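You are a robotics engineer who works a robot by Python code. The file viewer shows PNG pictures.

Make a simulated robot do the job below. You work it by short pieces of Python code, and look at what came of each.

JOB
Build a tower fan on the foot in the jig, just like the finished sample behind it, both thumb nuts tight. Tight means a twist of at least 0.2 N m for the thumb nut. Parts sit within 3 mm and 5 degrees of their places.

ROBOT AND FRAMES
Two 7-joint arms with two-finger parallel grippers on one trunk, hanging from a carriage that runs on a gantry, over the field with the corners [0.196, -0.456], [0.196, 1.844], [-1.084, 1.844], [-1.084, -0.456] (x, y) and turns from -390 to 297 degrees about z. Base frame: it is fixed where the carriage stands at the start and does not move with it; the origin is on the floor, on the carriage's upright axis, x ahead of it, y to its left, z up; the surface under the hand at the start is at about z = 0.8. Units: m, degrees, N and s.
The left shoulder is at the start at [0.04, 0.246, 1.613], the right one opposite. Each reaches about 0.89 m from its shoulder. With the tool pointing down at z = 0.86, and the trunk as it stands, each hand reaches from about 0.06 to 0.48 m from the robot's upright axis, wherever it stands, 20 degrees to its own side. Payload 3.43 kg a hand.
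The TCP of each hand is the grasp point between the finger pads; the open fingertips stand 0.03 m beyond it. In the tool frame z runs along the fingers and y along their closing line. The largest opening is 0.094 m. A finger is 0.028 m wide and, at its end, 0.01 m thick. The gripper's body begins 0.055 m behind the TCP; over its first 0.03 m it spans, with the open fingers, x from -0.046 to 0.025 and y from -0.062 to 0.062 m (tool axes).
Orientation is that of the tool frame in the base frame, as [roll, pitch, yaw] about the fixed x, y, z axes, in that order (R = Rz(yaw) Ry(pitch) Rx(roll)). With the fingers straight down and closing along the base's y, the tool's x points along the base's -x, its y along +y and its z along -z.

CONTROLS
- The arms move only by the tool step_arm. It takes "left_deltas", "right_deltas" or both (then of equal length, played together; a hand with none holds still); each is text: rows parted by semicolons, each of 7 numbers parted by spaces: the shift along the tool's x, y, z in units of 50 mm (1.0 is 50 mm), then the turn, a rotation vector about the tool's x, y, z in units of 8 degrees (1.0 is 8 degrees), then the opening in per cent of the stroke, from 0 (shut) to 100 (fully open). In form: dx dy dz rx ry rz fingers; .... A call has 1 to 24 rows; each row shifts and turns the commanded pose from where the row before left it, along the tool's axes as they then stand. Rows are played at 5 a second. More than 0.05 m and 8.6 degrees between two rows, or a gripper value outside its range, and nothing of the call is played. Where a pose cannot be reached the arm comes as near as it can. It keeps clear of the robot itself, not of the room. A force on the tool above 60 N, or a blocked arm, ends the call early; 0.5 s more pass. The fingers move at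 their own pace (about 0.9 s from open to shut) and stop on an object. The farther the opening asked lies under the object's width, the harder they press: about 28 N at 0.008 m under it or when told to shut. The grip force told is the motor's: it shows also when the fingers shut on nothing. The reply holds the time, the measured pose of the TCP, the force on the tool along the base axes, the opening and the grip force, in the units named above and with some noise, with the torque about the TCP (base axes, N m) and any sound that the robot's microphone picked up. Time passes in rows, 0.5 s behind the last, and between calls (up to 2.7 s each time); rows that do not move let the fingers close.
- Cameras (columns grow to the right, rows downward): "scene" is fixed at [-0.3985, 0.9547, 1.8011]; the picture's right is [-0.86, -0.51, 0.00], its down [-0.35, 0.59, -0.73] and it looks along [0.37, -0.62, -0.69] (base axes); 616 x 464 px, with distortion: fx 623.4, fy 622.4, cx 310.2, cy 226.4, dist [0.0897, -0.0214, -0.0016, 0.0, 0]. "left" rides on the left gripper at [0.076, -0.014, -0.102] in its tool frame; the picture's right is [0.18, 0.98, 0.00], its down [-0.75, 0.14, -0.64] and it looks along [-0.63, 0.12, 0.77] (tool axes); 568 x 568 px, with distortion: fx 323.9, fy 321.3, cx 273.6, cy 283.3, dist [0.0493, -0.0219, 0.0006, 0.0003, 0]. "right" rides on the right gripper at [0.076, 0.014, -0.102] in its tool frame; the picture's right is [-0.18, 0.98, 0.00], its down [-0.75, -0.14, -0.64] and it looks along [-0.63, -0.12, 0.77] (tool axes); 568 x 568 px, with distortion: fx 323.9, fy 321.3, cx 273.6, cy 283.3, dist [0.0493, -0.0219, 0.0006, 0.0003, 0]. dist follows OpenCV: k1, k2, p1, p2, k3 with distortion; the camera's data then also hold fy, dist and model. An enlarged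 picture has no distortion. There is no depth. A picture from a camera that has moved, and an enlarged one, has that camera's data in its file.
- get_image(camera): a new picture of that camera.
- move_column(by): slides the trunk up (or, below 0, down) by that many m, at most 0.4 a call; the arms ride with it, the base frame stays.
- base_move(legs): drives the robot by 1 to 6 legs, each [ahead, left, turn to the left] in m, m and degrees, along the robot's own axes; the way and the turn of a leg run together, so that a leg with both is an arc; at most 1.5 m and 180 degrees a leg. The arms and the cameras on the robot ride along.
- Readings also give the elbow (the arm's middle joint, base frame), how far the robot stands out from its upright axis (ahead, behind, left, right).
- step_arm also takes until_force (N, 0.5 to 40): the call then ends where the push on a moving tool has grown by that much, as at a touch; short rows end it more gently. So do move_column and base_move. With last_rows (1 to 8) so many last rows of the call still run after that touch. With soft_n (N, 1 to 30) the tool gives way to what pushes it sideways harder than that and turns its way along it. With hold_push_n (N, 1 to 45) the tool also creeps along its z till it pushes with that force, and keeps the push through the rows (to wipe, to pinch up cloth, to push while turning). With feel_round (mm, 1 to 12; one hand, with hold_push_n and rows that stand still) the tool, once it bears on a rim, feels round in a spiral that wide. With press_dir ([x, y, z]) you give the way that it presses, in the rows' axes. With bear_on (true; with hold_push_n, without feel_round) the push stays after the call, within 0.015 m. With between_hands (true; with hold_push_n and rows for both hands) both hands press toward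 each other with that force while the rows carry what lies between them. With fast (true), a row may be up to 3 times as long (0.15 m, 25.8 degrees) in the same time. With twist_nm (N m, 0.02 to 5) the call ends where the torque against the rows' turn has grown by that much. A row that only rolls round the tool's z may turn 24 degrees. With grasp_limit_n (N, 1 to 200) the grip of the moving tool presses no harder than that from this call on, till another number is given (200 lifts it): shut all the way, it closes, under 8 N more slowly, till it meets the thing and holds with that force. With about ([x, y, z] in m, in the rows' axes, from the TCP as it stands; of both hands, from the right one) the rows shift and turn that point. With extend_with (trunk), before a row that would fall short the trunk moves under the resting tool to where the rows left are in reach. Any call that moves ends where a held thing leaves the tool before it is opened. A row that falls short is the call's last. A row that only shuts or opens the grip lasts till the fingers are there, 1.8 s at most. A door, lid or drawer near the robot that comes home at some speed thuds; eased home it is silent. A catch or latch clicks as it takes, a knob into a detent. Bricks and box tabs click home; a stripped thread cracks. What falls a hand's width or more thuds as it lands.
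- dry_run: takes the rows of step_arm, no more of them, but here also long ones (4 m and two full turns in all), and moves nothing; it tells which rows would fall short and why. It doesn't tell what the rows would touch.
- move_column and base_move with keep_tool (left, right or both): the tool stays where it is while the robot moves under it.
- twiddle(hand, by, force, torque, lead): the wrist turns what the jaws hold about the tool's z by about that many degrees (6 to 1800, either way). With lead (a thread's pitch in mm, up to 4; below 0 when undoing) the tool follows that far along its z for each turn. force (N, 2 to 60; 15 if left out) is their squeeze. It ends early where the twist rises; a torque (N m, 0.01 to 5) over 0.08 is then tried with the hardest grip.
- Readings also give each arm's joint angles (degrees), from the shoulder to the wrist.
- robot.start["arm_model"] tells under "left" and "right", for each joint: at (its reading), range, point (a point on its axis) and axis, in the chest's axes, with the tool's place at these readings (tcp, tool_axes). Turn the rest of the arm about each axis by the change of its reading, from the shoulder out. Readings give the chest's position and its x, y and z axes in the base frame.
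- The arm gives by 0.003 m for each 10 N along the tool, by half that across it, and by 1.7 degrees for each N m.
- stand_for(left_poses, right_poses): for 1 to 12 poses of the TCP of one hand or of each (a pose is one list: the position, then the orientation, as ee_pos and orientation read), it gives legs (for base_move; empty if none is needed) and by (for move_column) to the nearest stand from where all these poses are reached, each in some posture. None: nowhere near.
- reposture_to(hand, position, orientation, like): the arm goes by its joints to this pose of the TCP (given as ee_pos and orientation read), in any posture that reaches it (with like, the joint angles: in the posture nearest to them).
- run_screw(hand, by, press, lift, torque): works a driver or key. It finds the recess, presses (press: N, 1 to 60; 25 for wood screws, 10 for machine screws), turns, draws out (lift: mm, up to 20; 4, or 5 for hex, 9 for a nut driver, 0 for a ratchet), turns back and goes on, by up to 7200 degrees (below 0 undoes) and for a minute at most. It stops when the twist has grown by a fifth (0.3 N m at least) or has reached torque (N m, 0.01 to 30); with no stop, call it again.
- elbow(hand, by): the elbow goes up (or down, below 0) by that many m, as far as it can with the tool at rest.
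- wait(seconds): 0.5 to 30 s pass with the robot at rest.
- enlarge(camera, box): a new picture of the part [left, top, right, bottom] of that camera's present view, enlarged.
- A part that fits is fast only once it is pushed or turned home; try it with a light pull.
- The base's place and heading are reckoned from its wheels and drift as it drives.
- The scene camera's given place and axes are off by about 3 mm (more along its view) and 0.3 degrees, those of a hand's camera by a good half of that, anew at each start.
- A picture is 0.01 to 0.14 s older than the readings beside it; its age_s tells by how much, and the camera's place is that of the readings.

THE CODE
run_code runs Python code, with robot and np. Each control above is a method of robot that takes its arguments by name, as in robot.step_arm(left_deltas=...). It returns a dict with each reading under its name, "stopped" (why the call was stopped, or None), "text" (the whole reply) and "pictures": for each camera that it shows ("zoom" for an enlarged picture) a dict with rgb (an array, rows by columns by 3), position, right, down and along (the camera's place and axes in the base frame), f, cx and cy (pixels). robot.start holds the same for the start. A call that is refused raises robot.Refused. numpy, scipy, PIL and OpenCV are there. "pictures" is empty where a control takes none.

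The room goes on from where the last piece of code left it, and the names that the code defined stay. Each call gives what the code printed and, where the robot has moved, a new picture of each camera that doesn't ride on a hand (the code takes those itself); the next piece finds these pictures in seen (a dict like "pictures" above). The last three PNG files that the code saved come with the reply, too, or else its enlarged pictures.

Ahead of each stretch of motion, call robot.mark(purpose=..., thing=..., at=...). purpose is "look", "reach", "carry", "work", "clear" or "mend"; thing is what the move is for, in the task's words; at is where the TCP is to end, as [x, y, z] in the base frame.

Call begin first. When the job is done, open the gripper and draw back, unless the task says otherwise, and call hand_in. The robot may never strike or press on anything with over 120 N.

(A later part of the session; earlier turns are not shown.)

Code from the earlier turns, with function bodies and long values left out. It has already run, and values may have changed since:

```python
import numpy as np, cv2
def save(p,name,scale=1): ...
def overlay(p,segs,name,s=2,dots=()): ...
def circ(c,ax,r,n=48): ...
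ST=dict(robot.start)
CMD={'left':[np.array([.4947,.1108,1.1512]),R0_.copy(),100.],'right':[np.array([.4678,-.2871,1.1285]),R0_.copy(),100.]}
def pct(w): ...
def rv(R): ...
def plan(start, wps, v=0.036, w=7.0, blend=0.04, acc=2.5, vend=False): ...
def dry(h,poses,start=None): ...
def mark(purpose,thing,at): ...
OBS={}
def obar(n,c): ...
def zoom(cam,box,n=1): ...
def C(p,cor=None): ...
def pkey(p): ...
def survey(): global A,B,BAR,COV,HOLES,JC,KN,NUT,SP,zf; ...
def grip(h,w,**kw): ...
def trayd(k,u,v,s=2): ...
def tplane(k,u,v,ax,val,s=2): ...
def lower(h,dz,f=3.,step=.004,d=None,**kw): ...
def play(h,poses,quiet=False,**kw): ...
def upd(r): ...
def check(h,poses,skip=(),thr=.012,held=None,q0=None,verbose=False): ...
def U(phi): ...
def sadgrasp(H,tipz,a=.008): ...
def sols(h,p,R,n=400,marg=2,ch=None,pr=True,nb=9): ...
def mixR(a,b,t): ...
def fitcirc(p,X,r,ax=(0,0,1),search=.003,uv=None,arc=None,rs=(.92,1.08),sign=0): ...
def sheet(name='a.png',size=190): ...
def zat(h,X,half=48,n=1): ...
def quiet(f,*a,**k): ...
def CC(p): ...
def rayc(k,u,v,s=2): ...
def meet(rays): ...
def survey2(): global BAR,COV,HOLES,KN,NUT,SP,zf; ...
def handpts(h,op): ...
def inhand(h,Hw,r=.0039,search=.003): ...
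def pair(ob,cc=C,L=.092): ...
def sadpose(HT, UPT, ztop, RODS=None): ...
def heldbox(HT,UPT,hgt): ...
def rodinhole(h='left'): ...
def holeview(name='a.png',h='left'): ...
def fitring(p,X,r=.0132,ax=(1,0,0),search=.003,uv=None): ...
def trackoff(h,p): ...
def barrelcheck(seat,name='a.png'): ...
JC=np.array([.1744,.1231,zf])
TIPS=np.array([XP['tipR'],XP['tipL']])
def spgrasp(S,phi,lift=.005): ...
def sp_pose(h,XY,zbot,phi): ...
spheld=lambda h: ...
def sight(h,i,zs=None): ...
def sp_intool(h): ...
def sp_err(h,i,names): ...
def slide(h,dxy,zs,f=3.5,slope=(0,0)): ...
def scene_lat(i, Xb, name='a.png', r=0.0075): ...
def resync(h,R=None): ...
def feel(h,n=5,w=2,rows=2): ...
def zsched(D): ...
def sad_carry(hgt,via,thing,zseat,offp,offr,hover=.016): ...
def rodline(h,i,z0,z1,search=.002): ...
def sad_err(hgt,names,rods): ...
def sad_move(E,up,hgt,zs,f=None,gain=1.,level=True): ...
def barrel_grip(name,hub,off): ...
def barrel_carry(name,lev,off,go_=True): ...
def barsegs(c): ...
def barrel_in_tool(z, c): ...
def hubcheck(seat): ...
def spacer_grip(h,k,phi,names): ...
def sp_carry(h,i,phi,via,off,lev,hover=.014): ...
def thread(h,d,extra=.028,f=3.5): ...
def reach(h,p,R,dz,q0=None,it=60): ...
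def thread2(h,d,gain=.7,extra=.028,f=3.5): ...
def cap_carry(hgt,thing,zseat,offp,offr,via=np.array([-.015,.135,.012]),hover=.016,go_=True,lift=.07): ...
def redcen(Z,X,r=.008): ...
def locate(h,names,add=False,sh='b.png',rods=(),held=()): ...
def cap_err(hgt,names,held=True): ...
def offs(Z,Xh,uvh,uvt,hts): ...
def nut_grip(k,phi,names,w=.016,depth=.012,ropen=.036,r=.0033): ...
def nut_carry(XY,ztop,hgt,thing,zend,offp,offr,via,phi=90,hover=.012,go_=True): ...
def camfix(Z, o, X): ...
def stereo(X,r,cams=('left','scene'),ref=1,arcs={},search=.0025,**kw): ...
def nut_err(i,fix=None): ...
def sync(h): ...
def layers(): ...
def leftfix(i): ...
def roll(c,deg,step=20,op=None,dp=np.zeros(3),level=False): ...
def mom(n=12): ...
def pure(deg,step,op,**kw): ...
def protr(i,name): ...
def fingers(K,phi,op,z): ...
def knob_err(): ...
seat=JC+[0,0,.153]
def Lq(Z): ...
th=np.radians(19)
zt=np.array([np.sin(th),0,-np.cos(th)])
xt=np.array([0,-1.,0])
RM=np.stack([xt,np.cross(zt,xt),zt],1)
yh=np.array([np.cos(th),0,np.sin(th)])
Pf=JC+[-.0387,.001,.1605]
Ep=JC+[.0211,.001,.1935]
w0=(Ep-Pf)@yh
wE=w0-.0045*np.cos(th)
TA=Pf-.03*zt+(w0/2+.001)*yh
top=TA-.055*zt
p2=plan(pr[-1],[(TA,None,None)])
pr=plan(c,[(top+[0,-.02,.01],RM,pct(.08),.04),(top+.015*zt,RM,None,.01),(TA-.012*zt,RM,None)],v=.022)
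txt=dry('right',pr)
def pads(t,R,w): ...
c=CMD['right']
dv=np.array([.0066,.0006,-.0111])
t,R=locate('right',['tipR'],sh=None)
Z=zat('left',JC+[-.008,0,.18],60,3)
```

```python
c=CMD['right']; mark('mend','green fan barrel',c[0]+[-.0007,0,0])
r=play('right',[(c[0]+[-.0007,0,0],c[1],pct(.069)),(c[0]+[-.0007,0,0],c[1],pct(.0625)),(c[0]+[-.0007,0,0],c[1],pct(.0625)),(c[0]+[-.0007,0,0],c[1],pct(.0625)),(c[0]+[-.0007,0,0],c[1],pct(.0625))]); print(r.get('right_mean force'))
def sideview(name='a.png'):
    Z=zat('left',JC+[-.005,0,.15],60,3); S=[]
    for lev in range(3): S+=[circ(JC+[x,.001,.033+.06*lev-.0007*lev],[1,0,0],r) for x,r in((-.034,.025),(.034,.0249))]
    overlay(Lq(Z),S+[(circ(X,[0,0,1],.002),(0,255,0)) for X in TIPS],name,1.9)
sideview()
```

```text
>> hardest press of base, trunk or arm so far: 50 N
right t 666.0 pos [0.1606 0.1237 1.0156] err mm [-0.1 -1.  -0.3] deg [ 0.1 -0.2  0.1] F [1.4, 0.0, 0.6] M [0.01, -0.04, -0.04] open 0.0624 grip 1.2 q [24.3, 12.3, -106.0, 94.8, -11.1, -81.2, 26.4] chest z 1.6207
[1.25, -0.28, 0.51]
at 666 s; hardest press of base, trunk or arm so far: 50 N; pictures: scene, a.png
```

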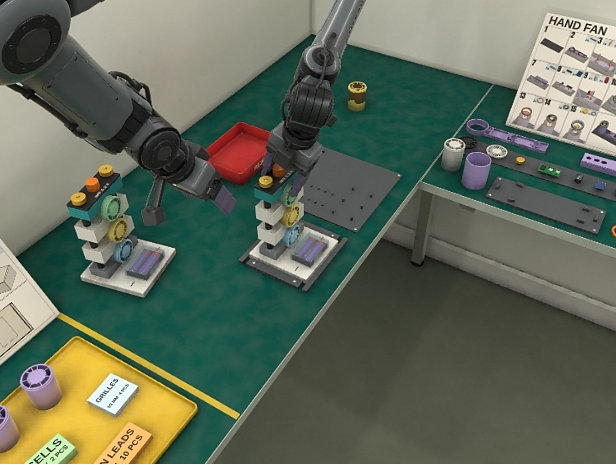

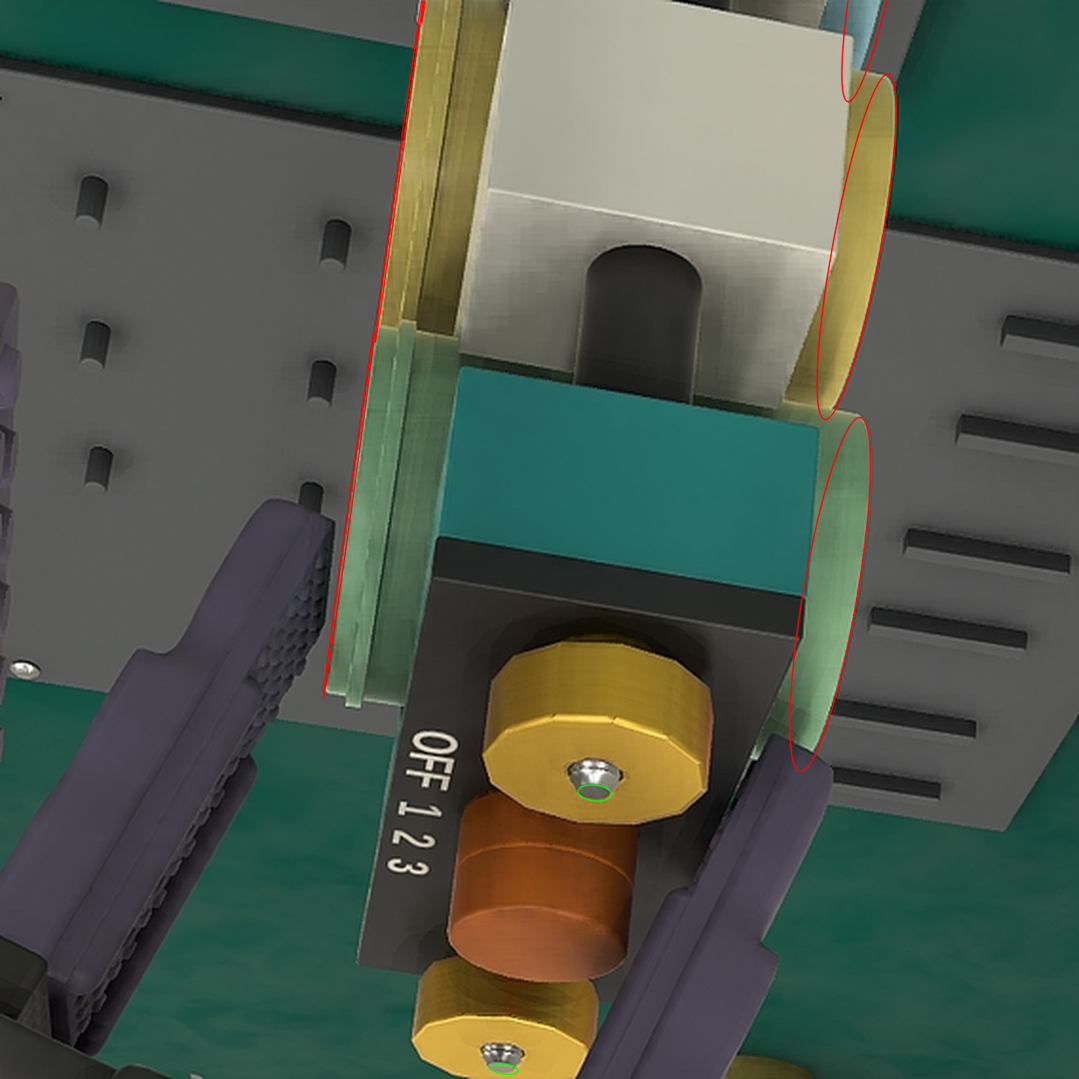

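```python
obar('B2',seat+[0,.0012,-.0015]); c=CMD['right']; cs=[c[0],c[1],pct(.08)]; end=np.array([.19,-.11,1.08])
pr=plan(cs,[(c[0]-.06*zt,None,None,.02),(end,None,None)],v=.028)
check('right',pr,thr=.012); txt=dry('right',pr); print(txt)
if 'every row' in txt:
    mark('clear','green fan barrel',end); grip('right',.08,quiet=True); play('right',pr)
sideview('a.png')
for lev in range(3): hubcheck(JC+[0,0,.033+.06*lev-.0007*lev])
Z=zoom('scene',[190,135,400,293],4); overlay(C(Z),barsegs(JC+[0,0,.153])[:1]+barsegs(JC+[0,0,.093])[:1]+barsegs(JC+[0,0,.033])[:1],'b.png',1.8)
protr(1,'c.png')
```

```text
check right 13 rows; ik err 0.0 margin 9 j 3 dq 8 q end [  57.   44. -138.  126.   -2.  -70.   34.] ; near: tip-T4 8@0, tip-B2 10@0, tip-T3 10@0
every row is in reach
>> hardest press of base, trunk or arm so far: 50 N
>> hardest press of base, trunk or arm so far: 50 N
right t 670.0 pos [ 0.1902 -0.1103  1.0819] err mm [ 0.2 -0.3  1.9] deg [ 0.2 -0.2  0.1] F [0.0, 0.2, -0.4] M [0.0, 0.02, -0.02] open 0.0804 grip 0.0 q [57.6, 43.9, -138.4, 125.6, -1.0, -69.7, 33.4] chest z 1.6207
hub: at y 0 [-33.7  -0.    0.1] at z 0 [-33.7  -0.1  -0. ] 13.7
hub: at y 0 [-32.6  -0.   -0.8] at z 0 [-33.1   0.7   0. ] 13.7
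hub: at y 0 [-32.2   0.   -1.4] at z 0 [-33.1   1.4   0. ] 13.7
at 670 s; hardest press of base, trunk or arm so far: 50 N; pictures: scene, a.png, b.png, c.png
```

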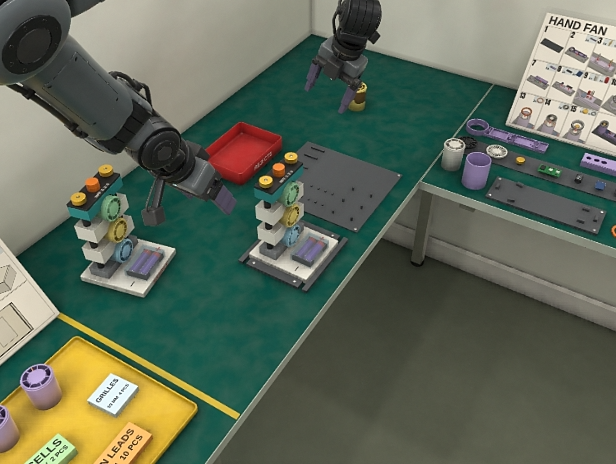

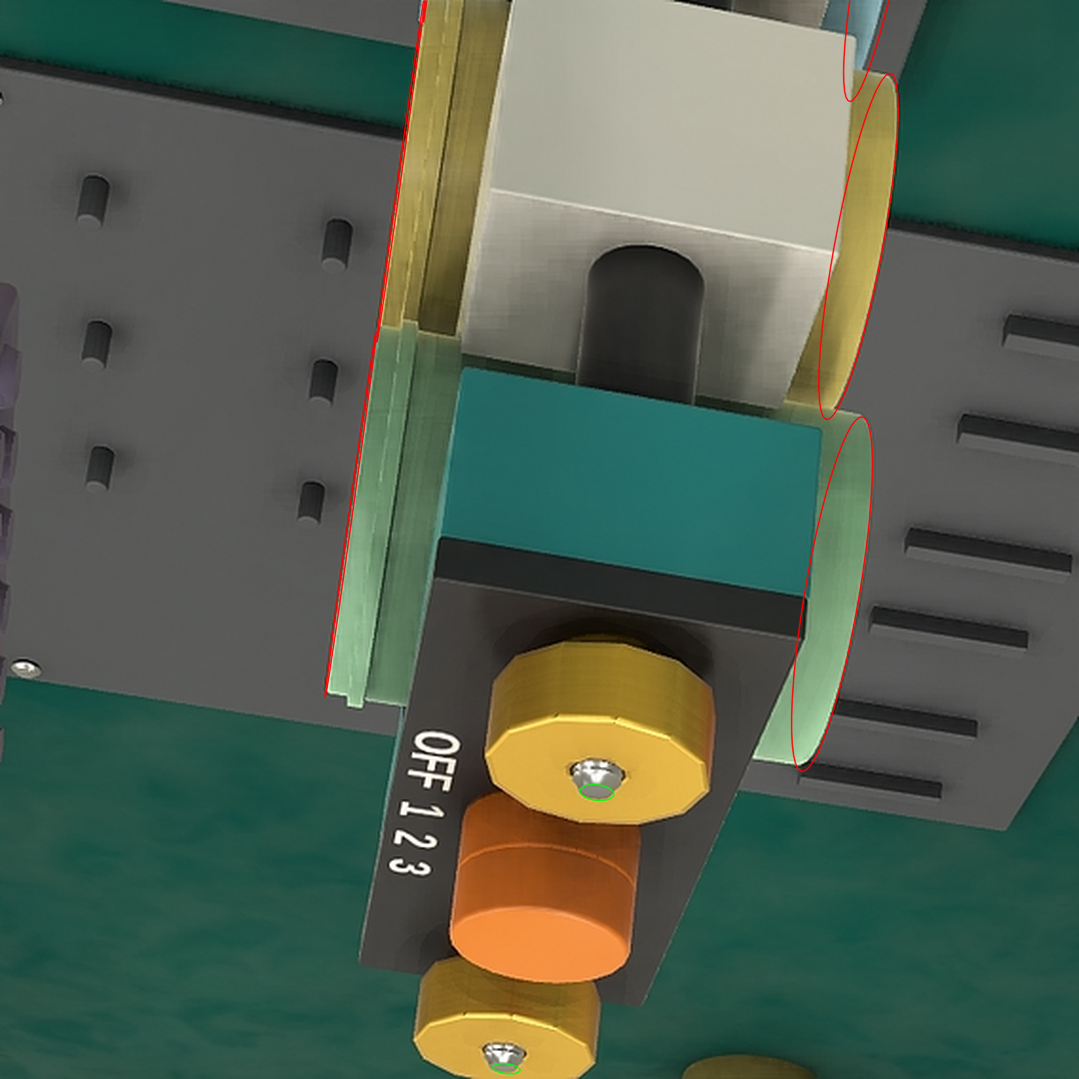

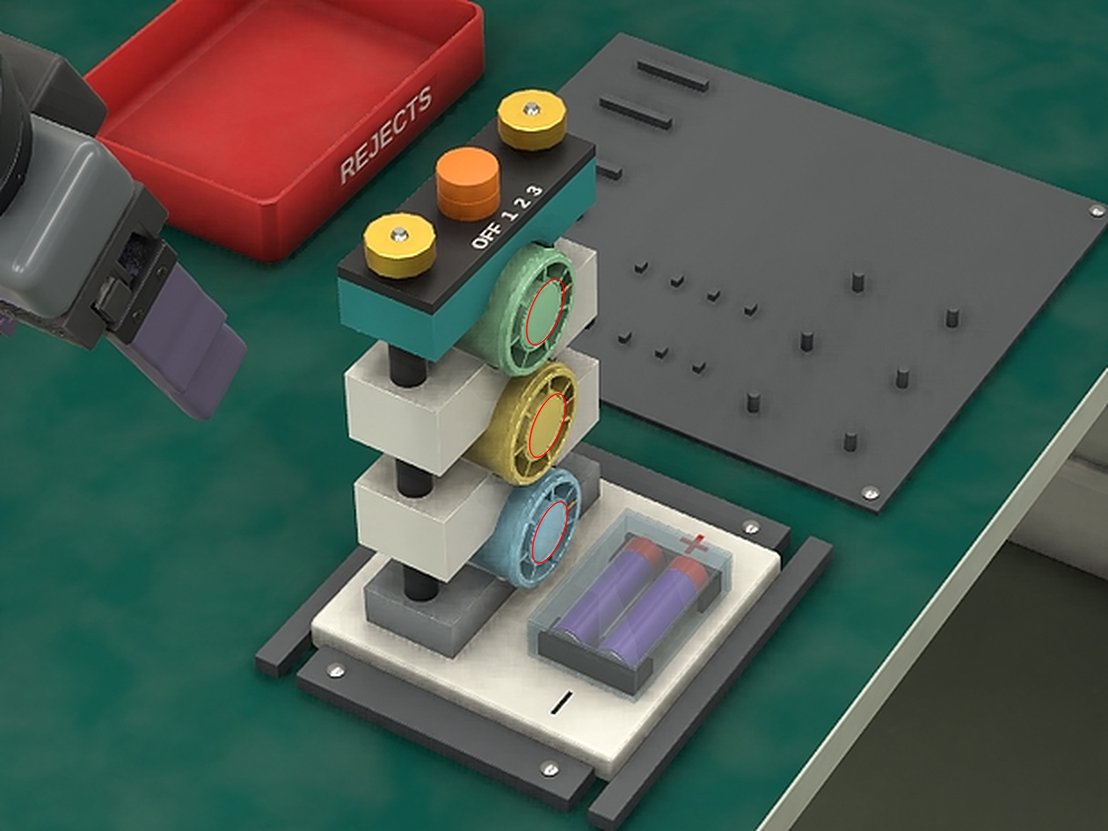

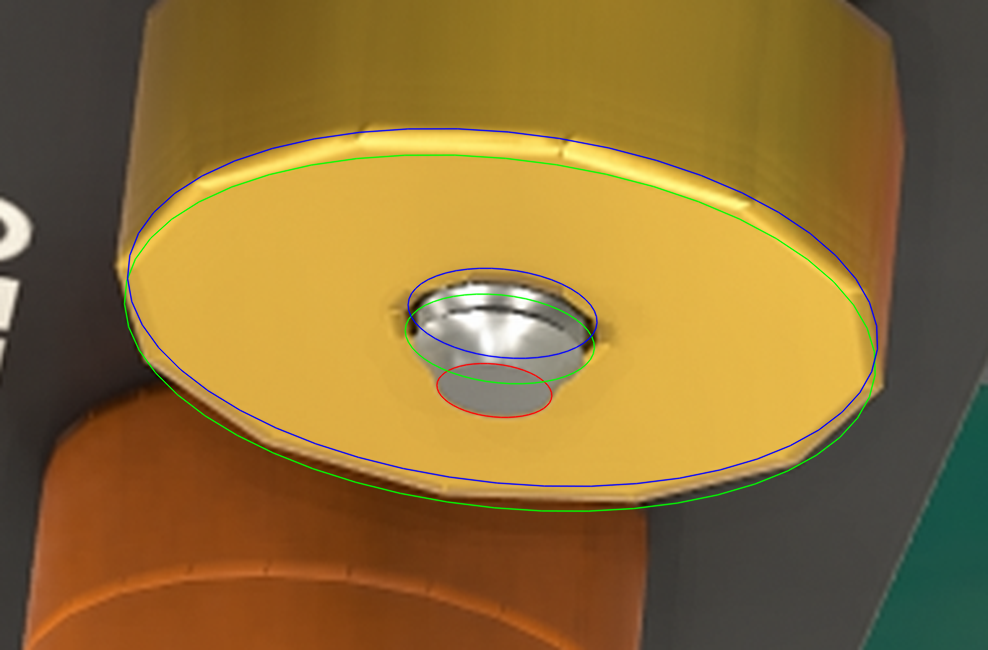

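```python
r=robot.wait(seconds=4); upd(r)
for lev in range(3): hubcheck(JC+[0,0,.033+.06*lev-.0007*lev])
Z=zoom('scene',[40,120,400,390],4); save(Z,'a.png',1.9); print(ST['left_opening'],ST['right_opening'])
```

```text
>> hardest press of base, trunk or arm so far: 50 N
hub: at y 0 [-33.7  -0.    0.1] at z 0 [-33.7  -0.1   0. ] 13.7
hub: at y 0 [-32.6  -0.   -0.8] at z 0 [-33.1   0.7   0. ] 13.7
hub: at y 0 [-32.2  -0.   -1.4] at z 0 [-33.1   1.4   0. ] 13.7
0.069 0.0804
at 674 s; hardest press of base, trunk or arm so far: 50 N; pictures: scene, a.png
```

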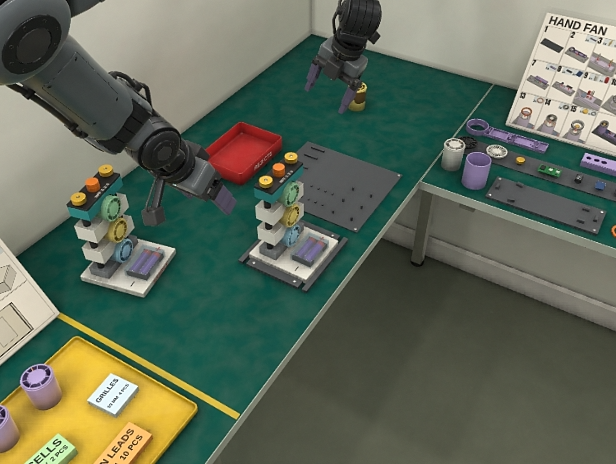

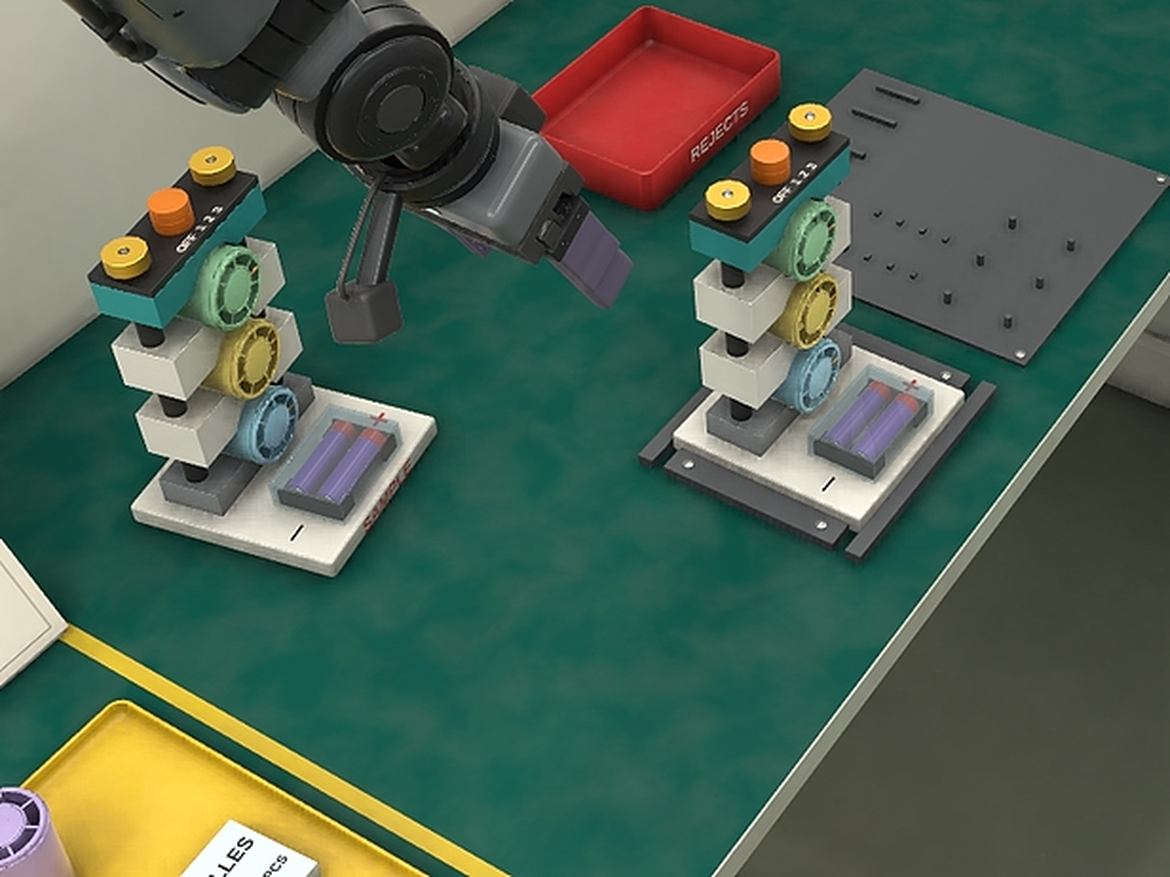

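Request:
hand_in()

```text
Handed in.
```

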